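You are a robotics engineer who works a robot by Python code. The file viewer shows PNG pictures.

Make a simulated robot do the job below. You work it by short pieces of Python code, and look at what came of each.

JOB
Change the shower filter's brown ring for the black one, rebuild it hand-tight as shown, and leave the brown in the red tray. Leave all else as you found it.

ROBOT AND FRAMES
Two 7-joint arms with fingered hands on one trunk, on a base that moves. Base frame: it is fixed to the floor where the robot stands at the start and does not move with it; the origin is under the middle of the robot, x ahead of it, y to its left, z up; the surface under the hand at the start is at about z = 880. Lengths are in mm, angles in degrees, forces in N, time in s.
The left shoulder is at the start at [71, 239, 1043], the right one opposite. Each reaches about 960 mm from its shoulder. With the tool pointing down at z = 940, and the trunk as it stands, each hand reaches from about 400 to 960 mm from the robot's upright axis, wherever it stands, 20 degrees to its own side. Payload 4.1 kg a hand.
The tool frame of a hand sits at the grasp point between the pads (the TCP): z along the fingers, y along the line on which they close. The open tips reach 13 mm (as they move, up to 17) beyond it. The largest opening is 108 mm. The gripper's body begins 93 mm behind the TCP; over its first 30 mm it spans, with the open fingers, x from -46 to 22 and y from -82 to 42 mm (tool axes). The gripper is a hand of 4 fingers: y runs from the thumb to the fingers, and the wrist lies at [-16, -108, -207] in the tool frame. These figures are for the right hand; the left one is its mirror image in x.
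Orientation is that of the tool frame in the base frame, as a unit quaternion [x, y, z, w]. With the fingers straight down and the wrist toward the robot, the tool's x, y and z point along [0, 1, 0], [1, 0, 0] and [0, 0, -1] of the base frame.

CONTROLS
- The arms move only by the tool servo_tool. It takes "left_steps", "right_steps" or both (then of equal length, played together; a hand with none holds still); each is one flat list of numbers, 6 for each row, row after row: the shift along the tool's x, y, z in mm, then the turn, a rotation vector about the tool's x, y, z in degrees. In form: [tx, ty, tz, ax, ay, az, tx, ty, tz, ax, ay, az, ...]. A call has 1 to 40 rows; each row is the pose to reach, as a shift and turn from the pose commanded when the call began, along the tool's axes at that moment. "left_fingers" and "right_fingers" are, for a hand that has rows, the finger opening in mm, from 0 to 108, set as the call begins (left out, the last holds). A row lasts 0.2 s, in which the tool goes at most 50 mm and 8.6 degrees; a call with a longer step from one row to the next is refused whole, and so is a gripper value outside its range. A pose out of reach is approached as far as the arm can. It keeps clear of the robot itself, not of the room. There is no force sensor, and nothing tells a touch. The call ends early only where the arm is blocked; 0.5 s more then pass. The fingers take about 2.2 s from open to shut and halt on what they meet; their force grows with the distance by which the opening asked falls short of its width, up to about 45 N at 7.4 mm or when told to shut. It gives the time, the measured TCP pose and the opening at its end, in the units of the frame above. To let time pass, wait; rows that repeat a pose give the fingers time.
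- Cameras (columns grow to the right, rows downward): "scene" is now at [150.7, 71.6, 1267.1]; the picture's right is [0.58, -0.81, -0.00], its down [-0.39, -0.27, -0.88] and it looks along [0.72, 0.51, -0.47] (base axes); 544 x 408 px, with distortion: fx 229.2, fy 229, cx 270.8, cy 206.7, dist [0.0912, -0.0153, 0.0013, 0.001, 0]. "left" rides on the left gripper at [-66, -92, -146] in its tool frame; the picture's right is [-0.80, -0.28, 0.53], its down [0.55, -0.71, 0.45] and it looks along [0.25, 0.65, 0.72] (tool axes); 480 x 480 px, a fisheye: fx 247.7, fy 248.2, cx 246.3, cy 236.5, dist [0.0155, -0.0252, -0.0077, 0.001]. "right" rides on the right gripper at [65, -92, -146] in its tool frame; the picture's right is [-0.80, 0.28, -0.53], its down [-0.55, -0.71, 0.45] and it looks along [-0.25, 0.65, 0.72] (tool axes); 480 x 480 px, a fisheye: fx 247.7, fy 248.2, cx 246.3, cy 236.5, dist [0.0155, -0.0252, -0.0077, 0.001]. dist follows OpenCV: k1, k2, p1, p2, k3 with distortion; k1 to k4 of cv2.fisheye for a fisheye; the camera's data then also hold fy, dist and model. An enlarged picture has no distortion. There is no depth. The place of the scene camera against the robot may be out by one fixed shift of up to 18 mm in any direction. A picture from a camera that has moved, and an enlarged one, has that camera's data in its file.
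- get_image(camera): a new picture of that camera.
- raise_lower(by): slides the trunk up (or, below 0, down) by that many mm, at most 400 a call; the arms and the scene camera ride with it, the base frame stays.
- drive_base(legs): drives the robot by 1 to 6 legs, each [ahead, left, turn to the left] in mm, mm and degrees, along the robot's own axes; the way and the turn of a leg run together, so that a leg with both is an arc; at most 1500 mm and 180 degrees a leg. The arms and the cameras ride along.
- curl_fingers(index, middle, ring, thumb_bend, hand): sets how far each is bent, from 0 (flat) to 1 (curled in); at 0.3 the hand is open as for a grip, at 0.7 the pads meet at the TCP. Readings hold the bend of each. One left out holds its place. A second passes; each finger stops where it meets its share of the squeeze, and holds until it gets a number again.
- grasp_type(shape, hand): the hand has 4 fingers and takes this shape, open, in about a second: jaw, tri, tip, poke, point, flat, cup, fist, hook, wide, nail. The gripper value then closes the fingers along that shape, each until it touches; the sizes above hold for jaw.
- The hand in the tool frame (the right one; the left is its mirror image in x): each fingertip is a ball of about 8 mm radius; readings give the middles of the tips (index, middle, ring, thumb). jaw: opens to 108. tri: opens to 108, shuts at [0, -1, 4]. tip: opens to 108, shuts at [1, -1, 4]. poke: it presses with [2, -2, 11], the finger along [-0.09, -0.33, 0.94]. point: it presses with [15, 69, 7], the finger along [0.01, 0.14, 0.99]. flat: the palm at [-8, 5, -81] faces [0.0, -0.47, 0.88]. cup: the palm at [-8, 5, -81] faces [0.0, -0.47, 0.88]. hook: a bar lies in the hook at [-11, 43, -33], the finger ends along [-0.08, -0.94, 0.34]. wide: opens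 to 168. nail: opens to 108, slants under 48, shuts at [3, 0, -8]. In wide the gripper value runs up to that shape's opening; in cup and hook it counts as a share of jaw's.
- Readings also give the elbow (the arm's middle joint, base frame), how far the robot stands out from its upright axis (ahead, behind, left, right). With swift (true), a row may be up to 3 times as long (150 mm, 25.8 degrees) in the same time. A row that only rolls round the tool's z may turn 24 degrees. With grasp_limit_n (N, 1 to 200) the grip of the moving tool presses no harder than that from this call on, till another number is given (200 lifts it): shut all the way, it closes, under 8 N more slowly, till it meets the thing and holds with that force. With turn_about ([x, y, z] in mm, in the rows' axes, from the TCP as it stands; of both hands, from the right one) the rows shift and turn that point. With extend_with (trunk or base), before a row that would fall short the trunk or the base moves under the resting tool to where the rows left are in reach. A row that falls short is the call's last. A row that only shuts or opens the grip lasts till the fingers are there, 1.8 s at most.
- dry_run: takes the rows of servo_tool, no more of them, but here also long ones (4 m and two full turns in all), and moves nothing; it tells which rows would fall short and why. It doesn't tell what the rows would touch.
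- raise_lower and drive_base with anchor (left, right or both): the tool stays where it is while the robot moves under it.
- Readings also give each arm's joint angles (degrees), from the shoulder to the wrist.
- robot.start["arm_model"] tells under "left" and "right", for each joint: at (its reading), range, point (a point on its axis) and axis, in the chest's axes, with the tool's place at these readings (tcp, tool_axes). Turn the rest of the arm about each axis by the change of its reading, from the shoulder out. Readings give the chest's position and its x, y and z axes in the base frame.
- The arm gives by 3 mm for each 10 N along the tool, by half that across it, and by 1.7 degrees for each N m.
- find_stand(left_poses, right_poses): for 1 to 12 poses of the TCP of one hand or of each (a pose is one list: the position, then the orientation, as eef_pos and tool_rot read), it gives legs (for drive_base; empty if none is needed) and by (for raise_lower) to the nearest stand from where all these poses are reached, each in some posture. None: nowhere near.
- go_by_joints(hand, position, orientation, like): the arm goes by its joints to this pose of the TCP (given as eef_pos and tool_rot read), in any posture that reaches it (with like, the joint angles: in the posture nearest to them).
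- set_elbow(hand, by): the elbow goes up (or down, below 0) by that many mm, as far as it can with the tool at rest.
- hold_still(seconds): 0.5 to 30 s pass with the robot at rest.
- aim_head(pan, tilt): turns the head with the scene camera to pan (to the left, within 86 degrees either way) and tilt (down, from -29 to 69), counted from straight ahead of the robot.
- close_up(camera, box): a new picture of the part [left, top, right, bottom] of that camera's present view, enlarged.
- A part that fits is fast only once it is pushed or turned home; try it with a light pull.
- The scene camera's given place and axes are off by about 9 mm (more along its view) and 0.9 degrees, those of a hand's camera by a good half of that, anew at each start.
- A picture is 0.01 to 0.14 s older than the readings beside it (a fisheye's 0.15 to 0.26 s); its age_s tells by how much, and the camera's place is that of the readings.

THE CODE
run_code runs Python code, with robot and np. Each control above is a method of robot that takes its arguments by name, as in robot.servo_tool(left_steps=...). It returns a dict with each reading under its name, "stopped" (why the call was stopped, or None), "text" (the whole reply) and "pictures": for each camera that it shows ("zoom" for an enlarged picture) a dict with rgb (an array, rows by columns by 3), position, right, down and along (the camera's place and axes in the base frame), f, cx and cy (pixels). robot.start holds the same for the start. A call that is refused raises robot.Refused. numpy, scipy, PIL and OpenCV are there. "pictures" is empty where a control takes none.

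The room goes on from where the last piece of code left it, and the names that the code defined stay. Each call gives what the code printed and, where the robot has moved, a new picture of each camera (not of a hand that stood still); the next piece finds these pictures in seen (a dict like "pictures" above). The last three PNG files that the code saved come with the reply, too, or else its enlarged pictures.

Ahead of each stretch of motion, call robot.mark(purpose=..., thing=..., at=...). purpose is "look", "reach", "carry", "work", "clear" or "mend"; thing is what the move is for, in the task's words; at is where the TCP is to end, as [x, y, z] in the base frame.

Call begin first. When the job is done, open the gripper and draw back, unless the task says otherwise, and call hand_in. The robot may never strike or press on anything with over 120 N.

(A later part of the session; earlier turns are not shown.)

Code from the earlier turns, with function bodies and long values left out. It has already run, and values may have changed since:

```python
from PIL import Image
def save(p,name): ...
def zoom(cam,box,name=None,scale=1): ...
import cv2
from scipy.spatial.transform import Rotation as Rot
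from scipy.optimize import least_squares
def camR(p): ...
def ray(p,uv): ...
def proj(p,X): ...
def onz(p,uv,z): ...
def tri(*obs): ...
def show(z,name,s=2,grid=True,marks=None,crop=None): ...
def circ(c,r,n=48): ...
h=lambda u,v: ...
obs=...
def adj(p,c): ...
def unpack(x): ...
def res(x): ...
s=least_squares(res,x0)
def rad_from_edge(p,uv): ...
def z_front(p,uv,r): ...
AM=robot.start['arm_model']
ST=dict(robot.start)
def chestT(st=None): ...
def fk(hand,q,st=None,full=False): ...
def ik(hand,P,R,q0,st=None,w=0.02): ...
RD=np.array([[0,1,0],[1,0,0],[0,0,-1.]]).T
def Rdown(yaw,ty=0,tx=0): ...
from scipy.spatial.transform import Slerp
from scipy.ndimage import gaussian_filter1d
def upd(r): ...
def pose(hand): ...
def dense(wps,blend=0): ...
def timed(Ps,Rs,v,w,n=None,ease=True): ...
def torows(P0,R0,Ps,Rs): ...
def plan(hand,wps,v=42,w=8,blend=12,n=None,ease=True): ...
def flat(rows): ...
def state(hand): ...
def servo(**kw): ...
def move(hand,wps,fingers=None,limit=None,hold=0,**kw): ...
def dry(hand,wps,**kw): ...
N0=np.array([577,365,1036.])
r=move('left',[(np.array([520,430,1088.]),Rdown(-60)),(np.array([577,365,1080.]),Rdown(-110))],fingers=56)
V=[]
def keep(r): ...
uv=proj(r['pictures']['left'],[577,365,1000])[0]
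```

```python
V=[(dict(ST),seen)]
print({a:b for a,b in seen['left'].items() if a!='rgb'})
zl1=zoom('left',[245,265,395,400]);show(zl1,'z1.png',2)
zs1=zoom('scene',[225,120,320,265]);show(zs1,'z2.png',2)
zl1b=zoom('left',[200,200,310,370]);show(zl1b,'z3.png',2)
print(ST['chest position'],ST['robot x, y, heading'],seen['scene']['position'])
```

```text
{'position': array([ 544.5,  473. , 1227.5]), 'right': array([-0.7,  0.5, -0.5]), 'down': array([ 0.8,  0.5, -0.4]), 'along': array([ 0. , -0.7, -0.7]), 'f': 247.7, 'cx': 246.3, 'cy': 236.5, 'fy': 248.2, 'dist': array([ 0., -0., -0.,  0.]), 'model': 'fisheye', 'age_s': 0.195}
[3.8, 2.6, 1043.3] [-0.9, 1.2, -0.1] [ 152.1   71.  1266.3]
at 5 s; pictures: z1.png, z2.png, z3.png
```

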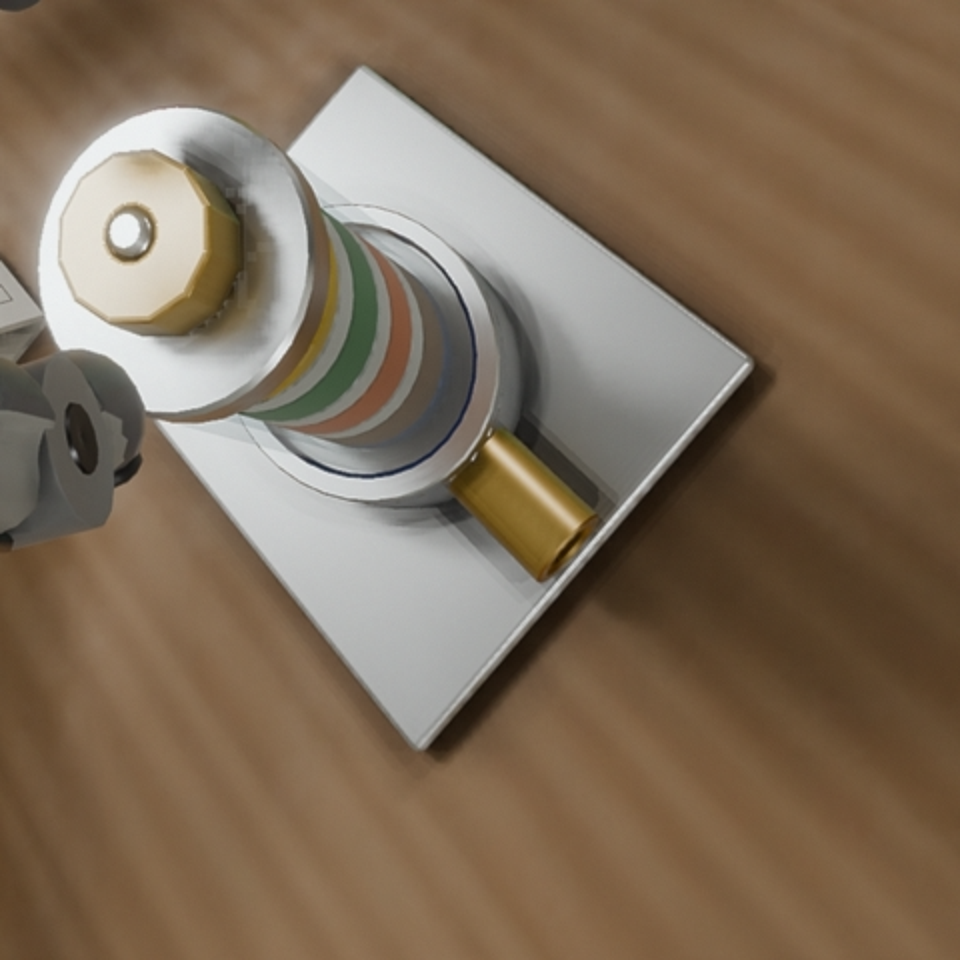

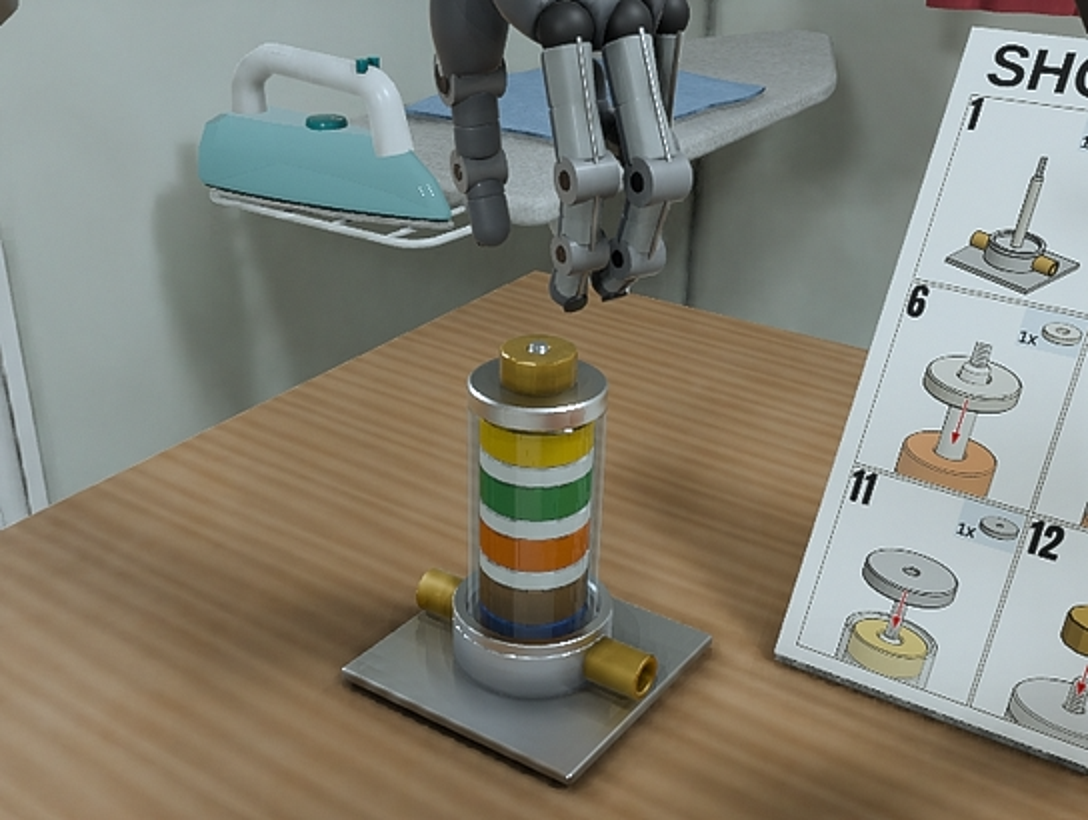

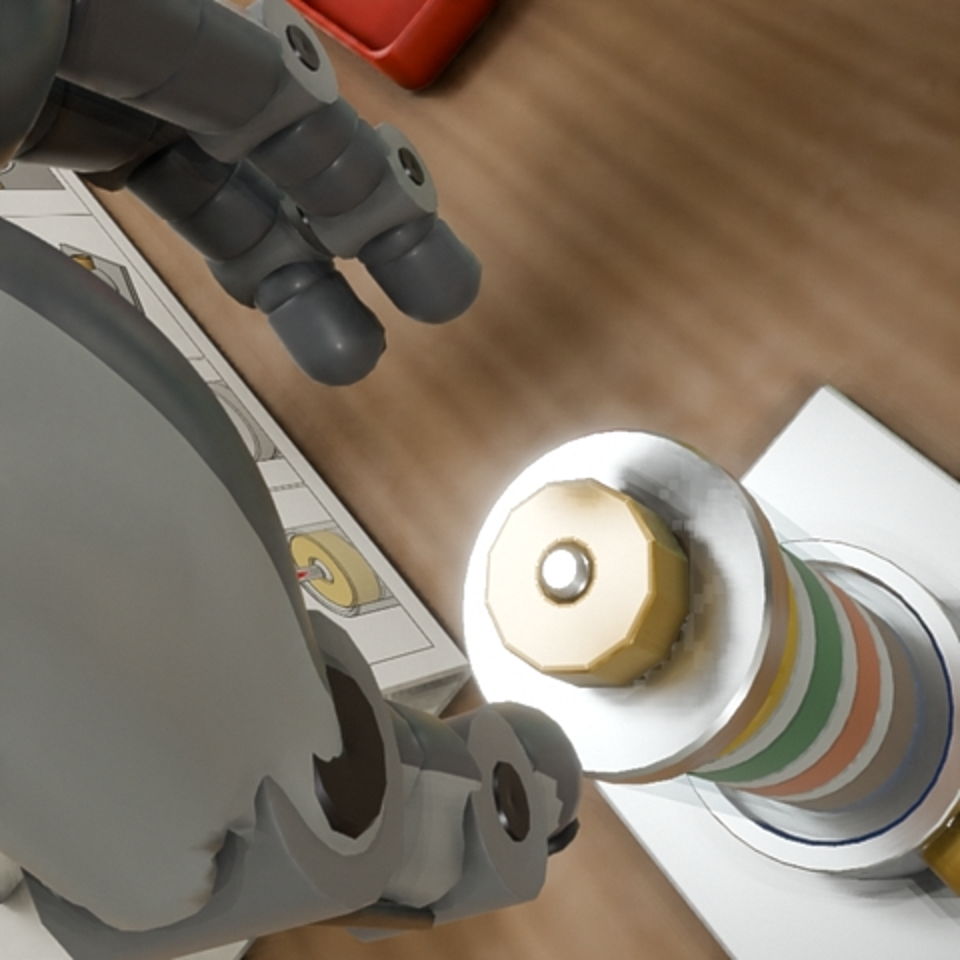

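```python
def tips_world(hand,st=None):
    st=st or ST
    P=np.array(st[hand+'_eef_pos']);R=Rot.from_quat(st[hand+'_tool_rot']).as_matrix()
    return P+np.array(st[hand+'_fingertips'])@R.T
obs['A']+=[('l',zl1,h(751,362)),('s',zs1,h(343,670))]
obs['B']+=[('l',zl1,h(362,67)),('s',zs1,h(568,776))]
obs['D']+=[('l',zl1,h(420,747))]
obs['T']+=[('l',zl1,h(127,232))]
obs['S']+=[('l',zl1b,h(466,667))]
tw=tips_world('left')
known=[('l',zl1b,h(432,275),tw[0],4),('l',zl1b,h(336,337),tw[1],4),('s',zs1,h(489,227),tw[3],2),('s',zs1,h(568,290),tw[0],2)]
def res2(x):
    r=list(res(x));cams,P=unpack(x)
    for c,p,uv,X,sg in known: r+=list((proj(adj(p,cams[c]),X)[0]-uv)/sg)
    return np.array(r)
s=least_squares(res2,s.x,loss='soft_l1');cams0,P0=unpack(s.x)
print(s.cost,cams0);print(s.x[18:25],np.degrees(s.x[21]));print(P0);print(res2(s.x))
```

```text
17.656172967634387 {'s': array([ 3.5,  7.5, 38.1, -0.6,  0.5, -0.8]), 'l': array([ 0.2, -3.4,  9.9,  0.3, -0.7,  0.3]), 'r': array([ 2.2,  2. , -4.8, -0.2, -0. , -0.1])}
[ 577.3  363.5  888.1    0.    60.2   60.4 1040.4] 0.47207993194830866
{'A': array([516.6, 423.4, 888.1]), 'B': array([517.6, 302.7, 888.1]), 'C': array([638. , 303.6, 888.1]), 'D': array([637. , 424.4, 888.1]), 'T': array([ 577.3,  363.5, 1040.4]), 'S': array([647.9, 274.7, 885.7]), 'tc': array([358.7, 656.1, 883. ]), 'tr1': array([522.7,  92.3, 909. ]), 'tr2': array([529.6, -33.8, 910. ]), 'S2': array([ 827.8,  292.2, 1140.6])}
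[-0.5  0.  -0.4 -0.4 -0.5 -0.5  0.3  0.1  0.3 -0.8  0.2  1.1 -0.4 -0.  -0.4  0.4  0.5  0.9 -0.1  0.7  0.7 -0.1 -0.5  0.2 -0.2  0.1  0.4 -0.4  0.2 -0.5 -0.3
  0.4  1.4  0.4 -1.2 -0.   0.2 -0.2  0.1  0.1  0.3 -1.   0.2  0.4 -1.   0.   0.6  0.1 -0.   0.   0.   0.  -0.   0.3  0.1 -0.1  0.3  0.7  3.8 -1.   0.9 -1.4
  0.1 -1.1  3.3  0.9 -1.9  0.8  0.7  0.7 -1.6 -0.5 -0.1 -0.2 -0.1 -0.3  0.4  0.4 -0.7  0.1 -1.2  0.6  0.3  0.3 -0. ]
at 5 s; pictures: none, as the robot has not moved
```

```python
ROD=np.array([577.3,363.5,0.])
def at(R,z,off=(0,1,0),c=None):
    c=ROD if c is None else np.array(c,float)
    return np.array([c[0],c[1],z])-R@np.array(off,float)
R=Rdown(-110)
robot.mark(purpose='reach',thing='brass nut',at=list(at(R,1039.5)))
r=move('left',[(at(R,1060),R),(at(R,1039.5),R)],v=20,blend=5)
def look(cam,X,half,name=None,s=2,marks=None):
    p=robot.get_image(camera=cam)['pictures'][cam]
    uv=proj(adj(p,cams0[cam[0]]),X)[0];H,W=p['rgb'].shape[:2]
    box=[int(max(0,uv[0]-half)),int(max(0,uv[1]-half)),int(min(W,uv[0]+half)),int(min(H,uv[1]+half))]
    z=zoom(cam,box)
    if name: show(adj(z,cams0[cam[0]]),name,s,marks=marks)
    return z
mk=[(circ([*ROD[:2],1024.5],29),'red'),(circ([*ROD[:2],1038.5],16),'blue'),(tips_world('left'),'lime')]
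zl2=look('left',ROD+[0,0,1030],65,'z1.png',marks=mk)
zs2=look('scene',ROD+[0,0,1030],30,'z2.png',marks=mk)
```

```text
left t 6.6 P [ 578.5  364.  1040.6] ypr [-109.9    0.1   -0. ] w 56.3 q [  74.8   72.9  -37.4   84.2  131.8 -108.7  -63.4] tips [[-9.1, 35.8, 4.9], [9.6, 36.5, 3.9], [27.0, -7.4, -60.1], [4.1, -36.3, 3.7]]
at 7 s; pictures: scene, left, z1.png, z2.png
```

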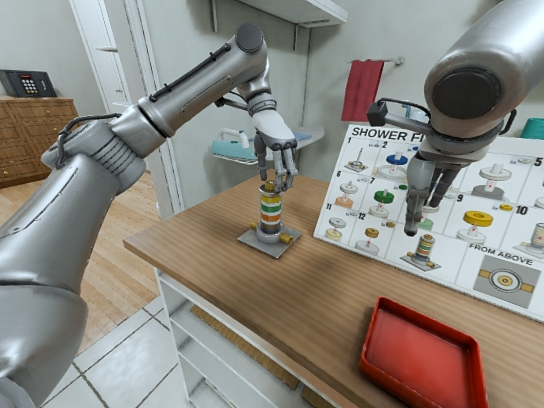

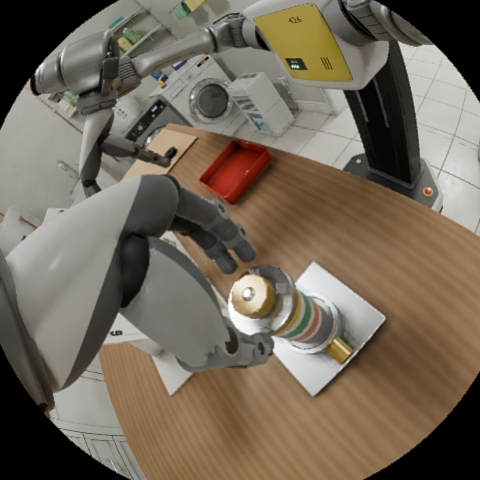

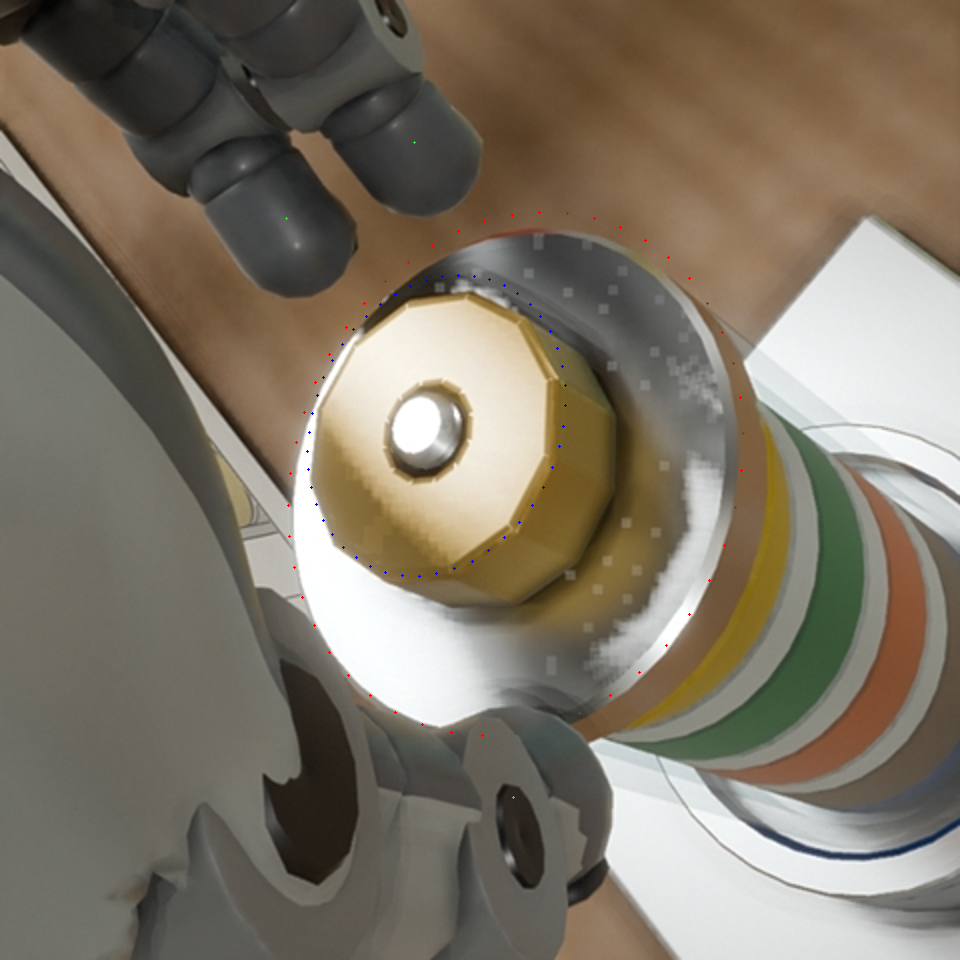

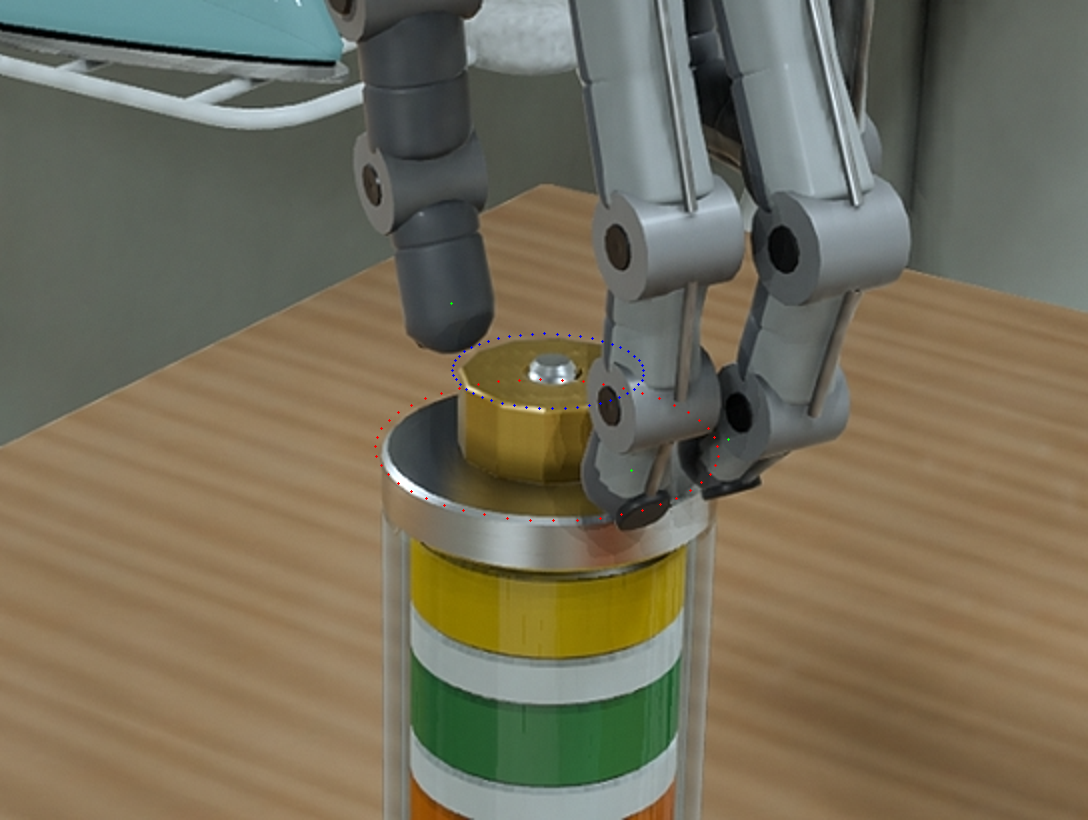

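```python
obs['T']+=[('l',zl2,h(417,426)),('s',zs2,h(552,361))]
obs['B']+=[('l',zl2,h(869,216))]
s=least_squares(res2,s.x,loss='soft_l1');cams0,P0=unpack(s.x);print(cams0,s.x[18:25])
ROD[:2]=P0['T'][:2]
R=Rdown(-110)
robot.mark(purpose='work',thing='brass nut',at=list(at(R,1040)))
P,Rm=pose('left');d=(at(R,1040)-P)@Rm;print(d)
r=servo(left_steps=flat([np.r_[d,0,0,0]]),left_fingers=0,grasp_limit_n=40);state('left')
r=servo(left_steps=flat([[0]*6]*2));state('left')
zl3=look('left',ROD+[0,0,1030],65,'z1.png')
zs3=look('scene',ROD+[0,0,960],50,'z2.png')
```

```text
{'s': array([ 3.5,  6.3, 36.3, -0.8,  0.6, -1. ]), 'l': array([ 0.4, -4.5,  9.7,  0.1, -0.7,  0.4]), 'r': array([ 3.2,  2. , -4.2, -0.2, -0. , -0.2])} [ 578.   363.3  886.6    0.    60.4   60.6 1039.8]
[-0.2 -0.2  0.6]
left t 8.9 P [ 578.   363.9 1039.8] ypr [-109.9    0.     0.1] w 17.7 q [  74.8   72.9  -37.3   84.   131.8 -108.7  -63.5] tips [[-8.9, 18.8, 4.7], [11.8, 17.7, 4.9], [27.1, -7.1, -65.3], [0.6, -18.8, 1.6]]
left t 9.8 P [ 581.6  363.3 1039.8] ypr [-109.9   -0.1    0.1] w 16.5 q [  74.8   72.8  -37.3   84.   131.8 -108.5  -63.6] tips [[-10.6, 18.2, 4.6], [7.9, 17.5, 4.2], [26.4, -3.9, -70.6], [1.5, -19.9, 2.7]]
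at 10 s; pictures: scene, left, z1.png, z2.png
```

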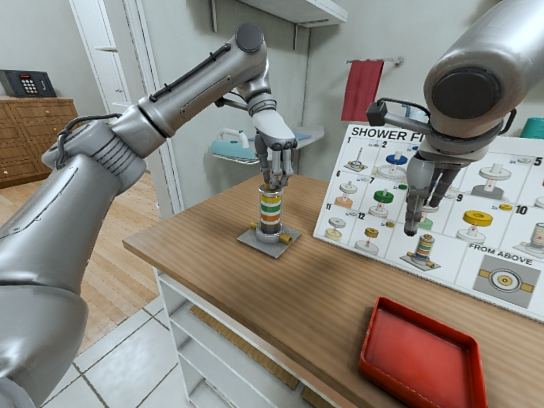

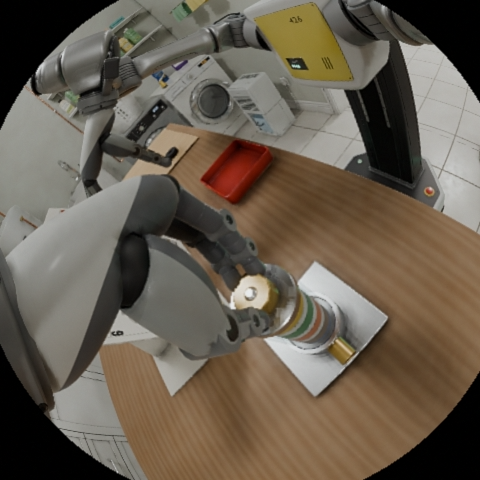

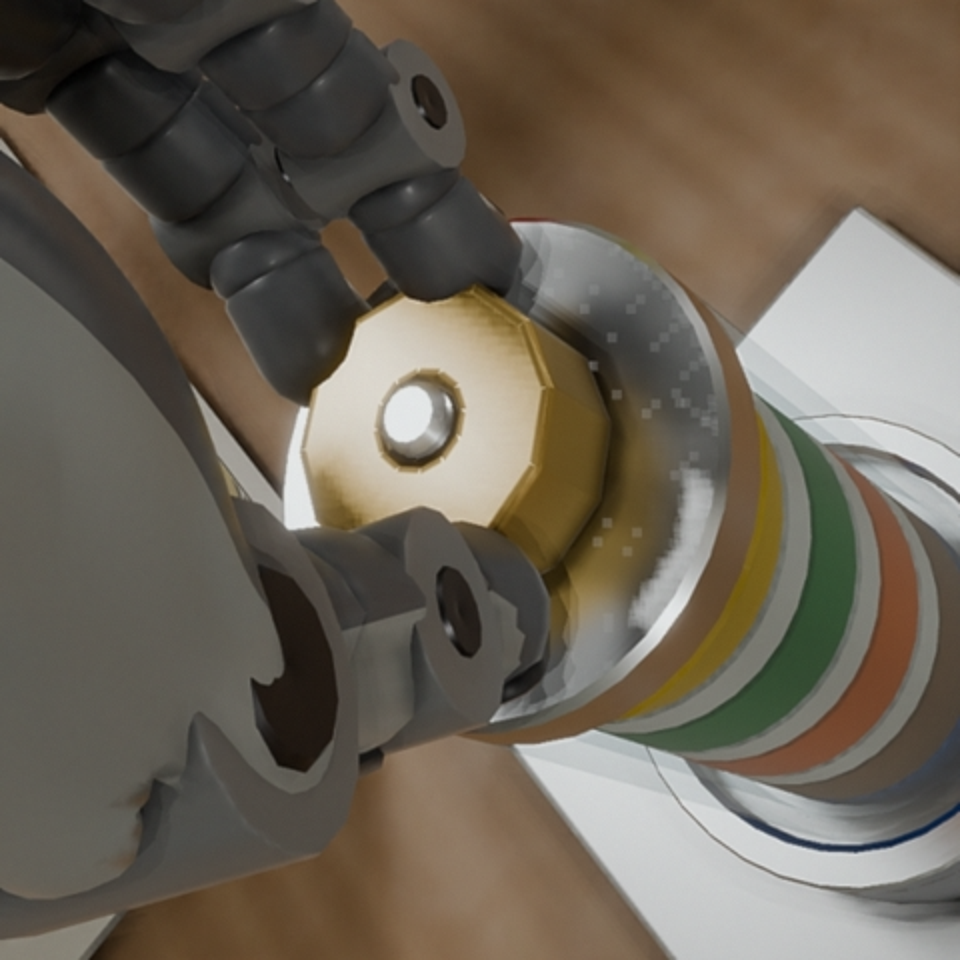

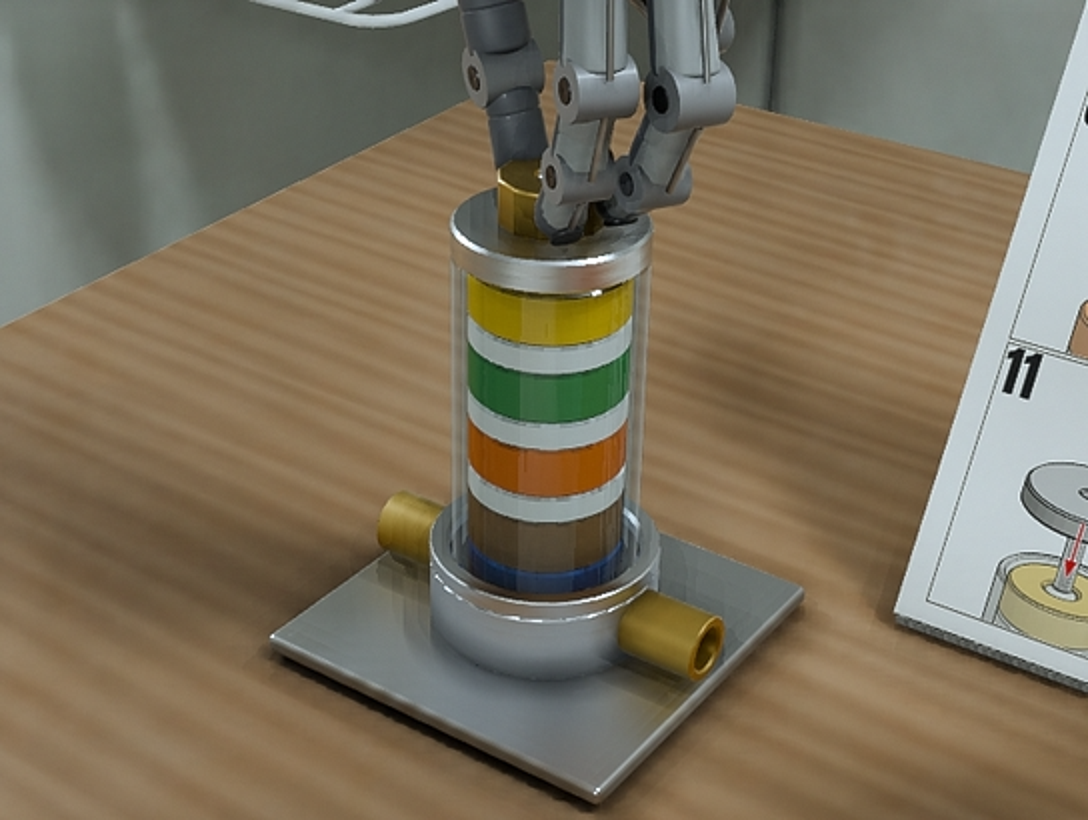

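```python
def platechk(z,pts):
    za=adj(z,cams0['s'])
    for k,uv in pts.items(): print(k,onz(za,h(*uv),P0[k][2])-P0[k])
platechk(zs3,{'A':(271,640),'B':(594,796),'C':(803,592)})
def roll(hand,ang,dz=0,about=(0,0,0),w=22,shift=(0,0,0),fingers=None,limit=None):
    # ang: about the upright (counterclockwise from above positive); dz: rise
    n=1
    prof=lambda n:np.minimum(1,np.minimum((np.arange(n)+1)/2,(n-np.arange(n))/2))
    while prof(n).sum()*w<abs(ang): n+=1
    f=np.cumsum(prof(n))/prof(n).sum()
    rows=[[shift[0]*t,shift[1]*t,-dz*t,0,0,-ang*t] for t in f]
    a={hand+'_steps':flat(rows),'turn_about':list(about)}
    if fingers is not None: a[hand+'_fingers']=fingers
    if limit is not None: a['grasp_limit_n']=limit
    r=servo(**a);state(hand);return r
r=roll('left',20,about=(0,0.5,0),w=8)
zl4=look('left',ROD+[0,0,1030],65,'z1.png')
zs4=look('scene',ROD+[0,0,960],50,'z2.png',marks=[(np.array([P0[k] for k in 'ABC']),'red')])
```

```text
A [-0.8 -0.1  0. ]
B [-1.   0.5  0. ]
C [-1.  -0.6  0. ]
left t 11.1 P [ 579.8  362.5 1039.1] ypr [-90.   -0.3   0.3] w 16.5 q [ 72.7  79.5 -38.9  91.5 129.8 -94.4 -49.3] tips [[-10.6, 18.2, 4.6], [7.9, 17.5, 4.2], [26.4, -3.9, -70.6], [0.4, -19.2, 2.5]]
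at 11 s; pictures: scene, left, z1.png, z2.png
```

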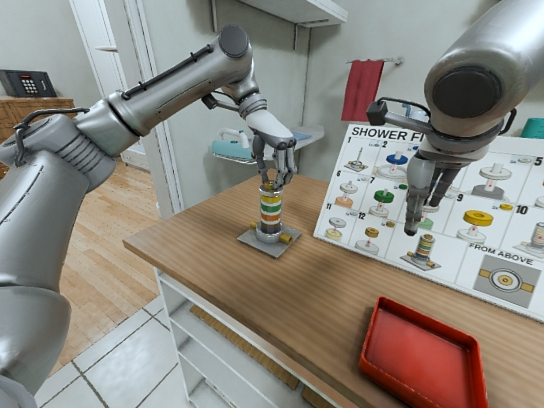

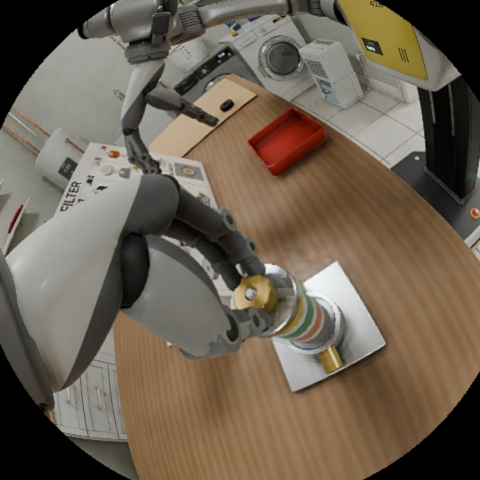

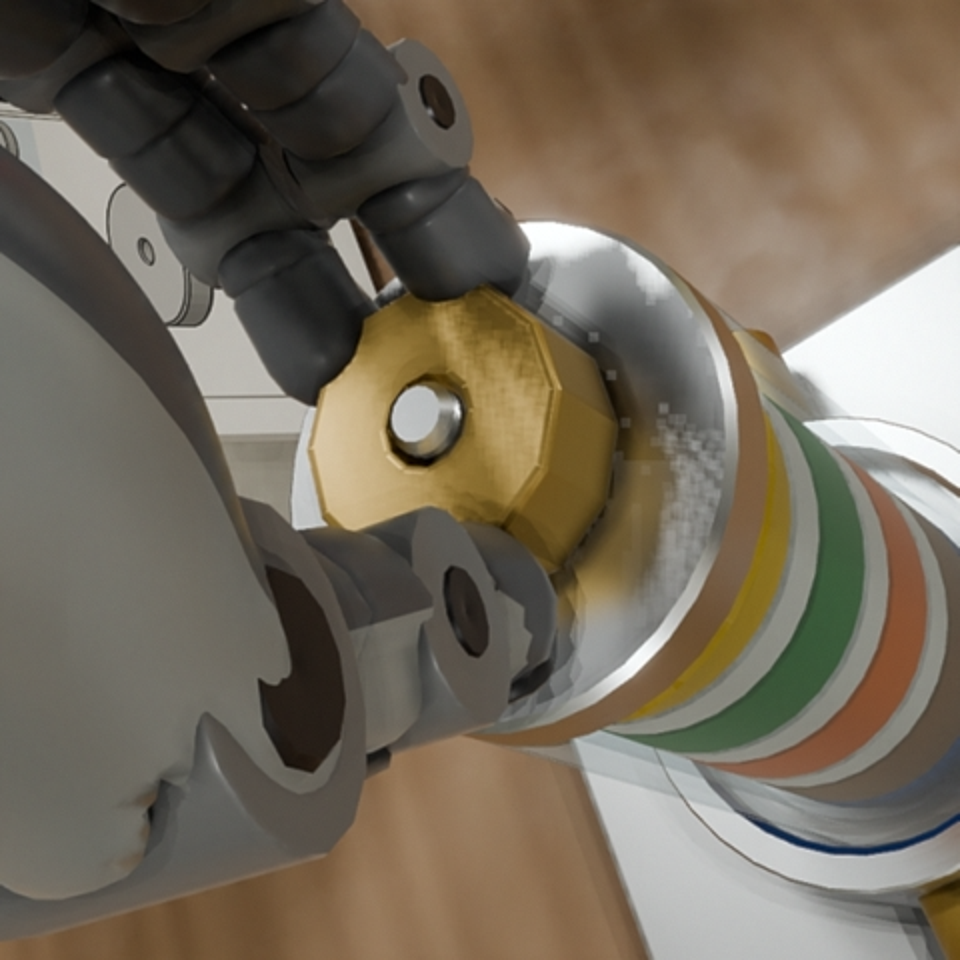

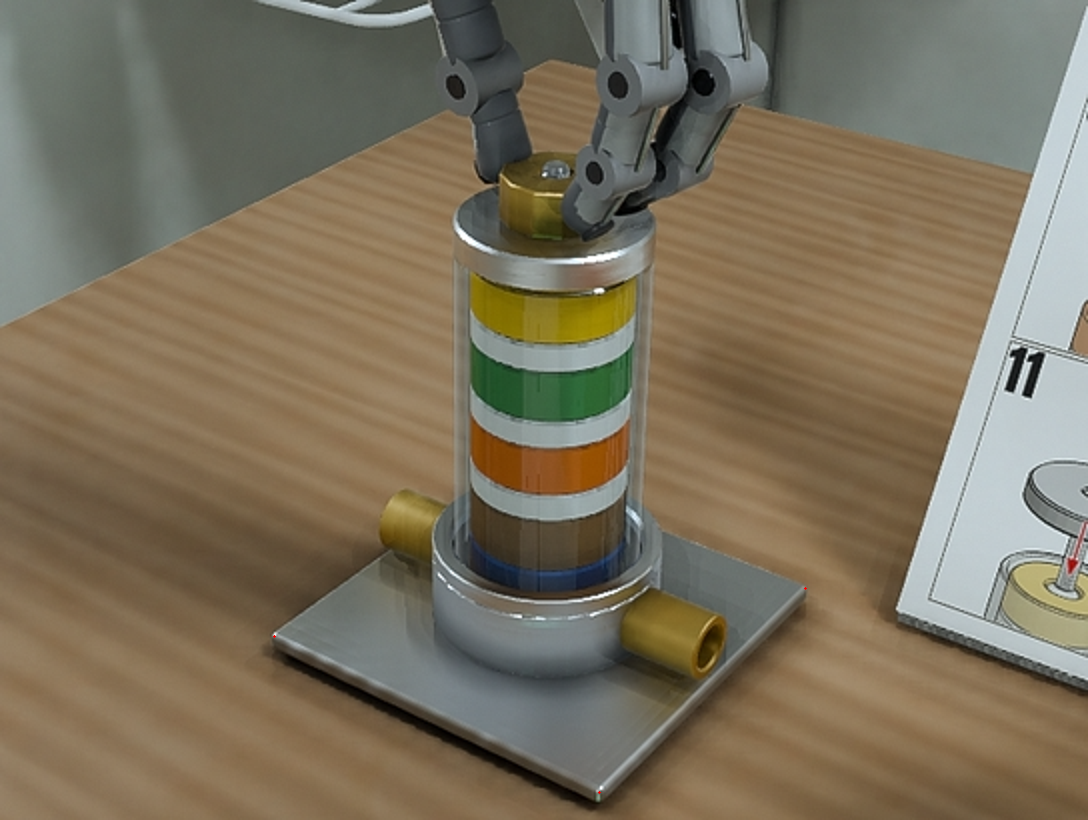

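```python
r=roll('left',160,dz=1.5,about=(0,0.5,0),w=18)
zl5=look('left',ROD+[0,0,1030],65,'z1.png')
zs5=look('scene',ROD+[0,0,960],50,'z2.png',marks=[(np.array([P0[k] for k in 'ABC']),'red')])
zs5b=look('scene',ROD+[0,0,1030],20,'z3.png')
print(ST['chest position'],ST['left_elbow'])
```

```text
left t 13.6 P [ 577.4  365.  1039.9] ypr [70.  -0.1  0.4] w 16.1 q [  98.2   78.   -74.9  121.4   84.4 -116.2  127.5] tips [[-11.0, 17.3, 4.3], [7.9, 17.5, 4.2], [26.4, -3.9, -70.6], [1.5, -20.2, 3.2]]
[4.6, 0.9, 1043.6] [302.3, 525.8, 1200.1]
at 14 s; pictures: scene, left, z1.png, z2.png, z3.png
```

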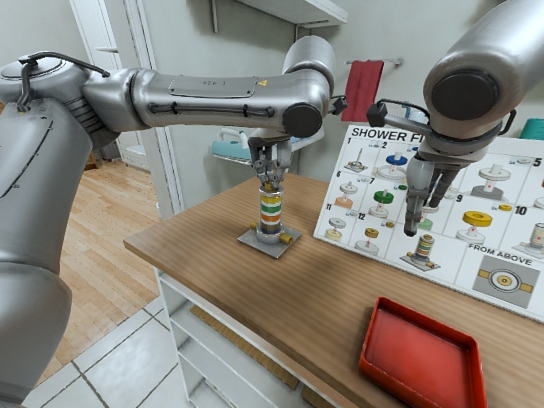

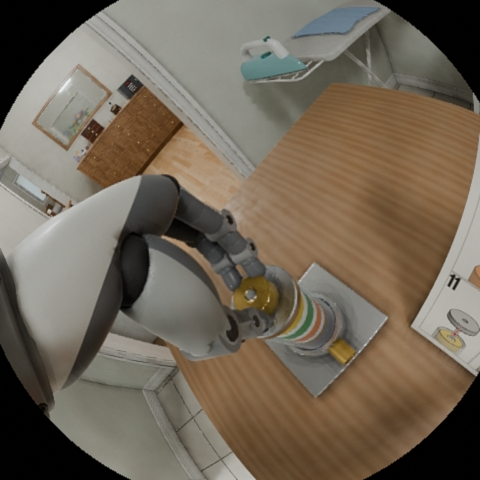

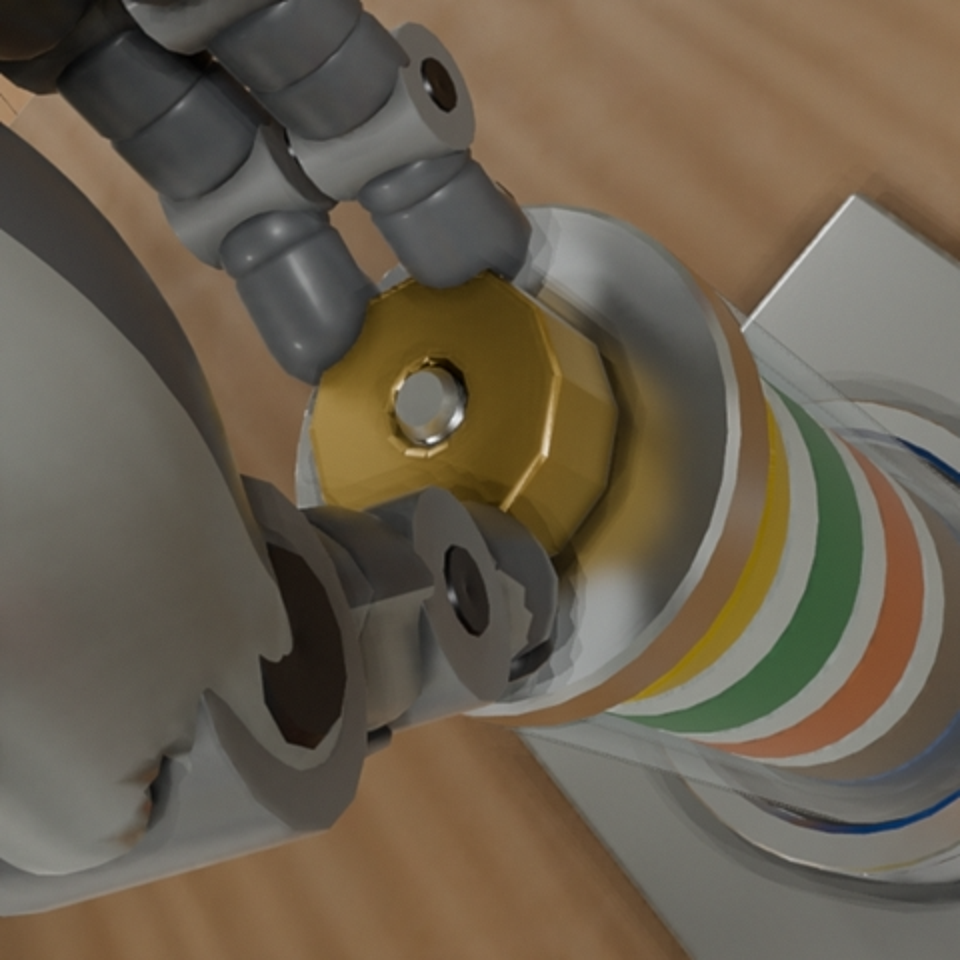

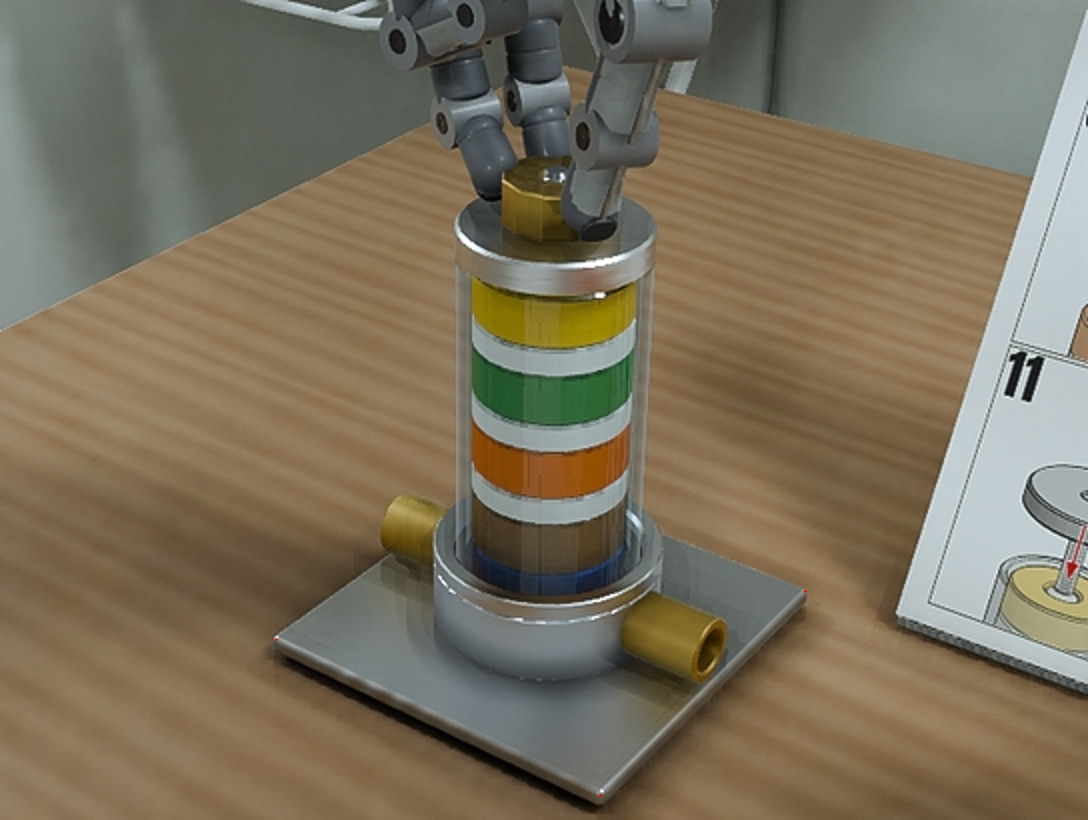

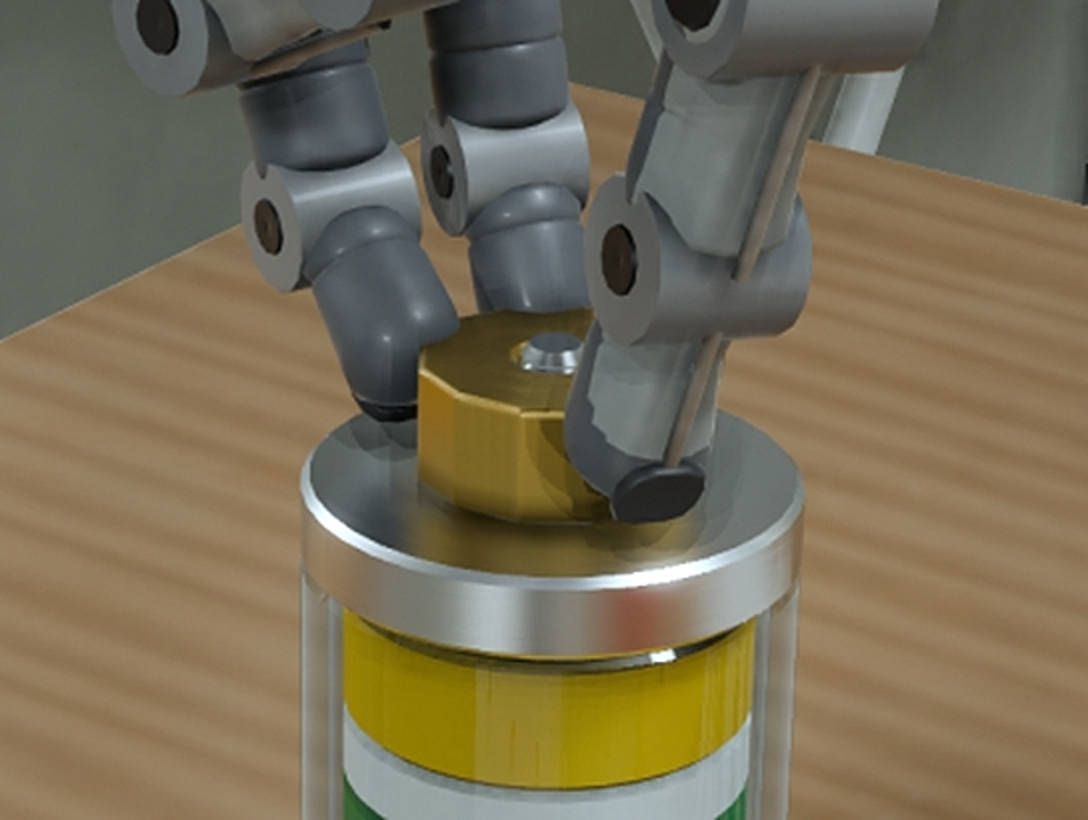

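```python
def canon(z,key,X,span=40,size=480,up=(0,0,1)):
    # re-render a picture as seen from its camera place, looking at X, span mm wide
    p=adj(z,cams0[key]) if key else z
    a=np.array(X,float)-p['position'];D=np.linalg.norm(a);a/=D
    r=np.cross(a,up);r/=np.linalg.norm(r);d=np.cross(a,r);f=size*D/span
    u,v=np.meshgrid(np.arange(size),np.arange(size));c=(size-1)/2
    W=p['position']+100*(a+((u.ravel()-c)/f)[:,None]*r+((v.ravel()-c)/f)[:,None]*d)
    m=proj(p,W).reshape(size,size,2).astype(np.float32)
    return dict(rgb=cv2.remap(z['rgb'],m[...,0],m[...,1],cv2.INTER_CUBIC),position=p['position'],right=r,down=d,along=a,f=f,cx=c,cy=c)
def side(ims,name): Image.fromarray(np.concatenate([i['rgb'] for i in ims],1)).save(name)
X=ROD+[0,0,1028]
side([canon(z,'s',X,70,560) for z in (zs2,zs5b)],'z1.png')
```

```text
at 14 s; pictures: z1.png
```

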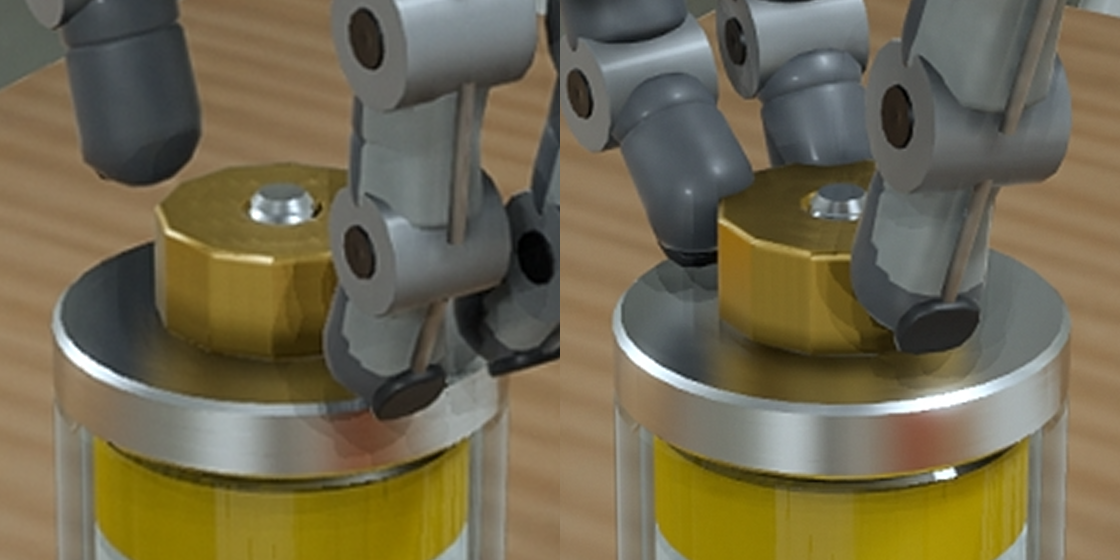

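```python
CMD={'left':(np.array([578.7,363.4,1040.6]),Rdown(70)),
     'right':(np.mean([robot.start['right_eef_pos'],V[0][0]['right_eef_pos'],ST['right_eef_pos']],0),Rot.from_quat(robot.start['right_tool_rot']).as_matrix())}
print(robot.start['right_eef_pos'],V[0][0]['right_eef_pos'],ST['right_eef_pos'])
ERR={'left':[],'right':[]}
def meas(hand): return np.array(ST[hand+'_eef_pos'],float),Rot.from_quat(ST[hand+'_tool_rot']).as_matrix()
def pose(hand): return CMD[hand]
def state(hand):
    P,R=meas(hand);Pc,Rc=CMD[hand];e=np.degrees(Rot.from_matrix(Rc.T@R).as_rotvec())
    print(hand,'t',ST['t'],'cmd',Pc,'err',P-Pc,'rot err',e,'w',ST[hand+'_grip_width'],'q',np.round(ST[hand+'_joint angles']).astype(int),'tips',ST[hand+'_fingertips'])
def servo(**kw):
    r=upd(robot.servo_tool(**kw))
    for hand in('left','right'):
        if hand+'_steps' in kw:
            row=np.array(kw[hand+'_steps'][-6:]);P,R=CMD[hand];D=Rot.from_rotvec(np.radians(row[3:])).as_matrix()
            ab=np.array(kw.get('turn_about',[0,0,0]),float)
            CMD[hand]=(P+R@(row[:3]+ab-D@ab),R@D)
        ERR[hand].append(meas(hand)[0]-CMD[hand][0])
    if r['stopped']: print('STOPPED',r['stopped'],r['text']); raise RuntimeError('stopped')
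    return r
def grip(hand,w,limit=None,rows=1):
    a={hand+'_steps':flat([[0]*6]*rows),hand+'_fingers':w}
    if limit is not None: a['grasp_limit_n']=limit
    r=servo(**a);state(hand);return r
rows=[[0,0,0,0,0,a] for a in range(20,201,20)]+[[0,0,0,0,0,a] for a in range(180,-21,-20)]
print(robot.dry_run(left_steps=flat(rows))['text'])
```

```text
[607.3, 86.7, 1041.4] [606.8, 86.6, 1041.5] [608.0, 86.7, 1040.8]
every row is in reach
left fingertips at the last pose, as now bent (base frame): [[590.0, 381.0, 1037.0], [571.0, 382.0, 1037.0], [552.0, 360.0, 1112.0], [578.0, 344.0, 1038.0]]
at 14 s; pictures: scene
```

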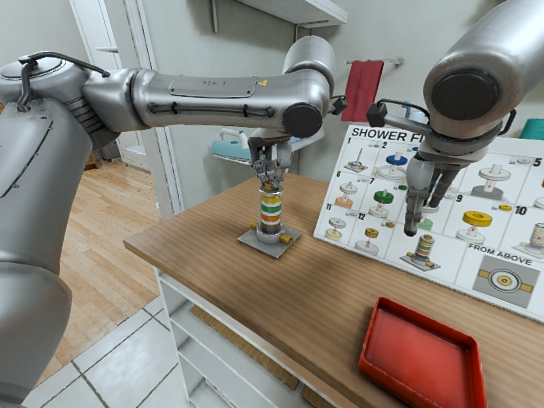

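```python
robot.mark(purpose='work',thing='brass nut',at=[578,363,1042])
grip('left',38)
roll('left',-200,about=(0,0,0),w=23.5)
grip('left',0,limit=20)
roll('left',220,dz=2.5,w=23.5)
zl6=look('left',ROD+[0,0,1030],65,'z1.png')
zs6=look('scene',ROD+[0,0,1030],20)
side([canon(z,'s',X,70,560) for z in (zs2,zs6)],'z2.png')
```

```text
left t 15.2 cmd [ 578.7  363.4 1040.6] err [-0.4  0.9  0.1] rot err [ 0.2  0.2 -0.1] w 38.1 q [  98   78  -75  121   84 -116  127] tips [[-8.2, 26.8, 3.9], [9.7, 26.9, 4.2], [27.7, -8.1, -60.1], [2.0, -28.5, 3.2]]
left t 17.7 cmd [ 578.7  363.4 1040.6] err [-0.1  0.4 -0.5] rot err [-0.1  0.4 -0.2] w 38.1 q [  90   72  -61   78  140 -113  -87] tips [[-8.2, 26.8, 3.9], [9.7, 26.9, 4.2], [27.4, -7.9, -60.2], [2.8, -27.8, 3.2]]
left t 18.8 cmd [ 578.7  363.4 1040.6] err [ 0.4 -0.1 -0.9] rot err [-0.1  0.1 -0.2] w 24.9 q [  90   72  -61   78  140 -113  -86] tips [[-10.4, 19.7, 3.8], [10.6, 18.9, 4.2], [27.5, -8.3, -63.0], [1.0, -20.3, 3.2]]
left t 21.6 cmd [ 578.7  363.4 1043.1] err [-2.2 -0.7 -0.8] rot err [-0.1  0.2  0.2] w 23.1 q [ 119   73 -101  114   98 -112  145] tips [[-10.3, 18.9, 4.0], [8.8, 17.9, 3.9], [27.1, -3.5, -70.3], [1.0, -20.3, 3.2]]
at 22 s; pictures: scene, left, z1.png, z2.png
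```

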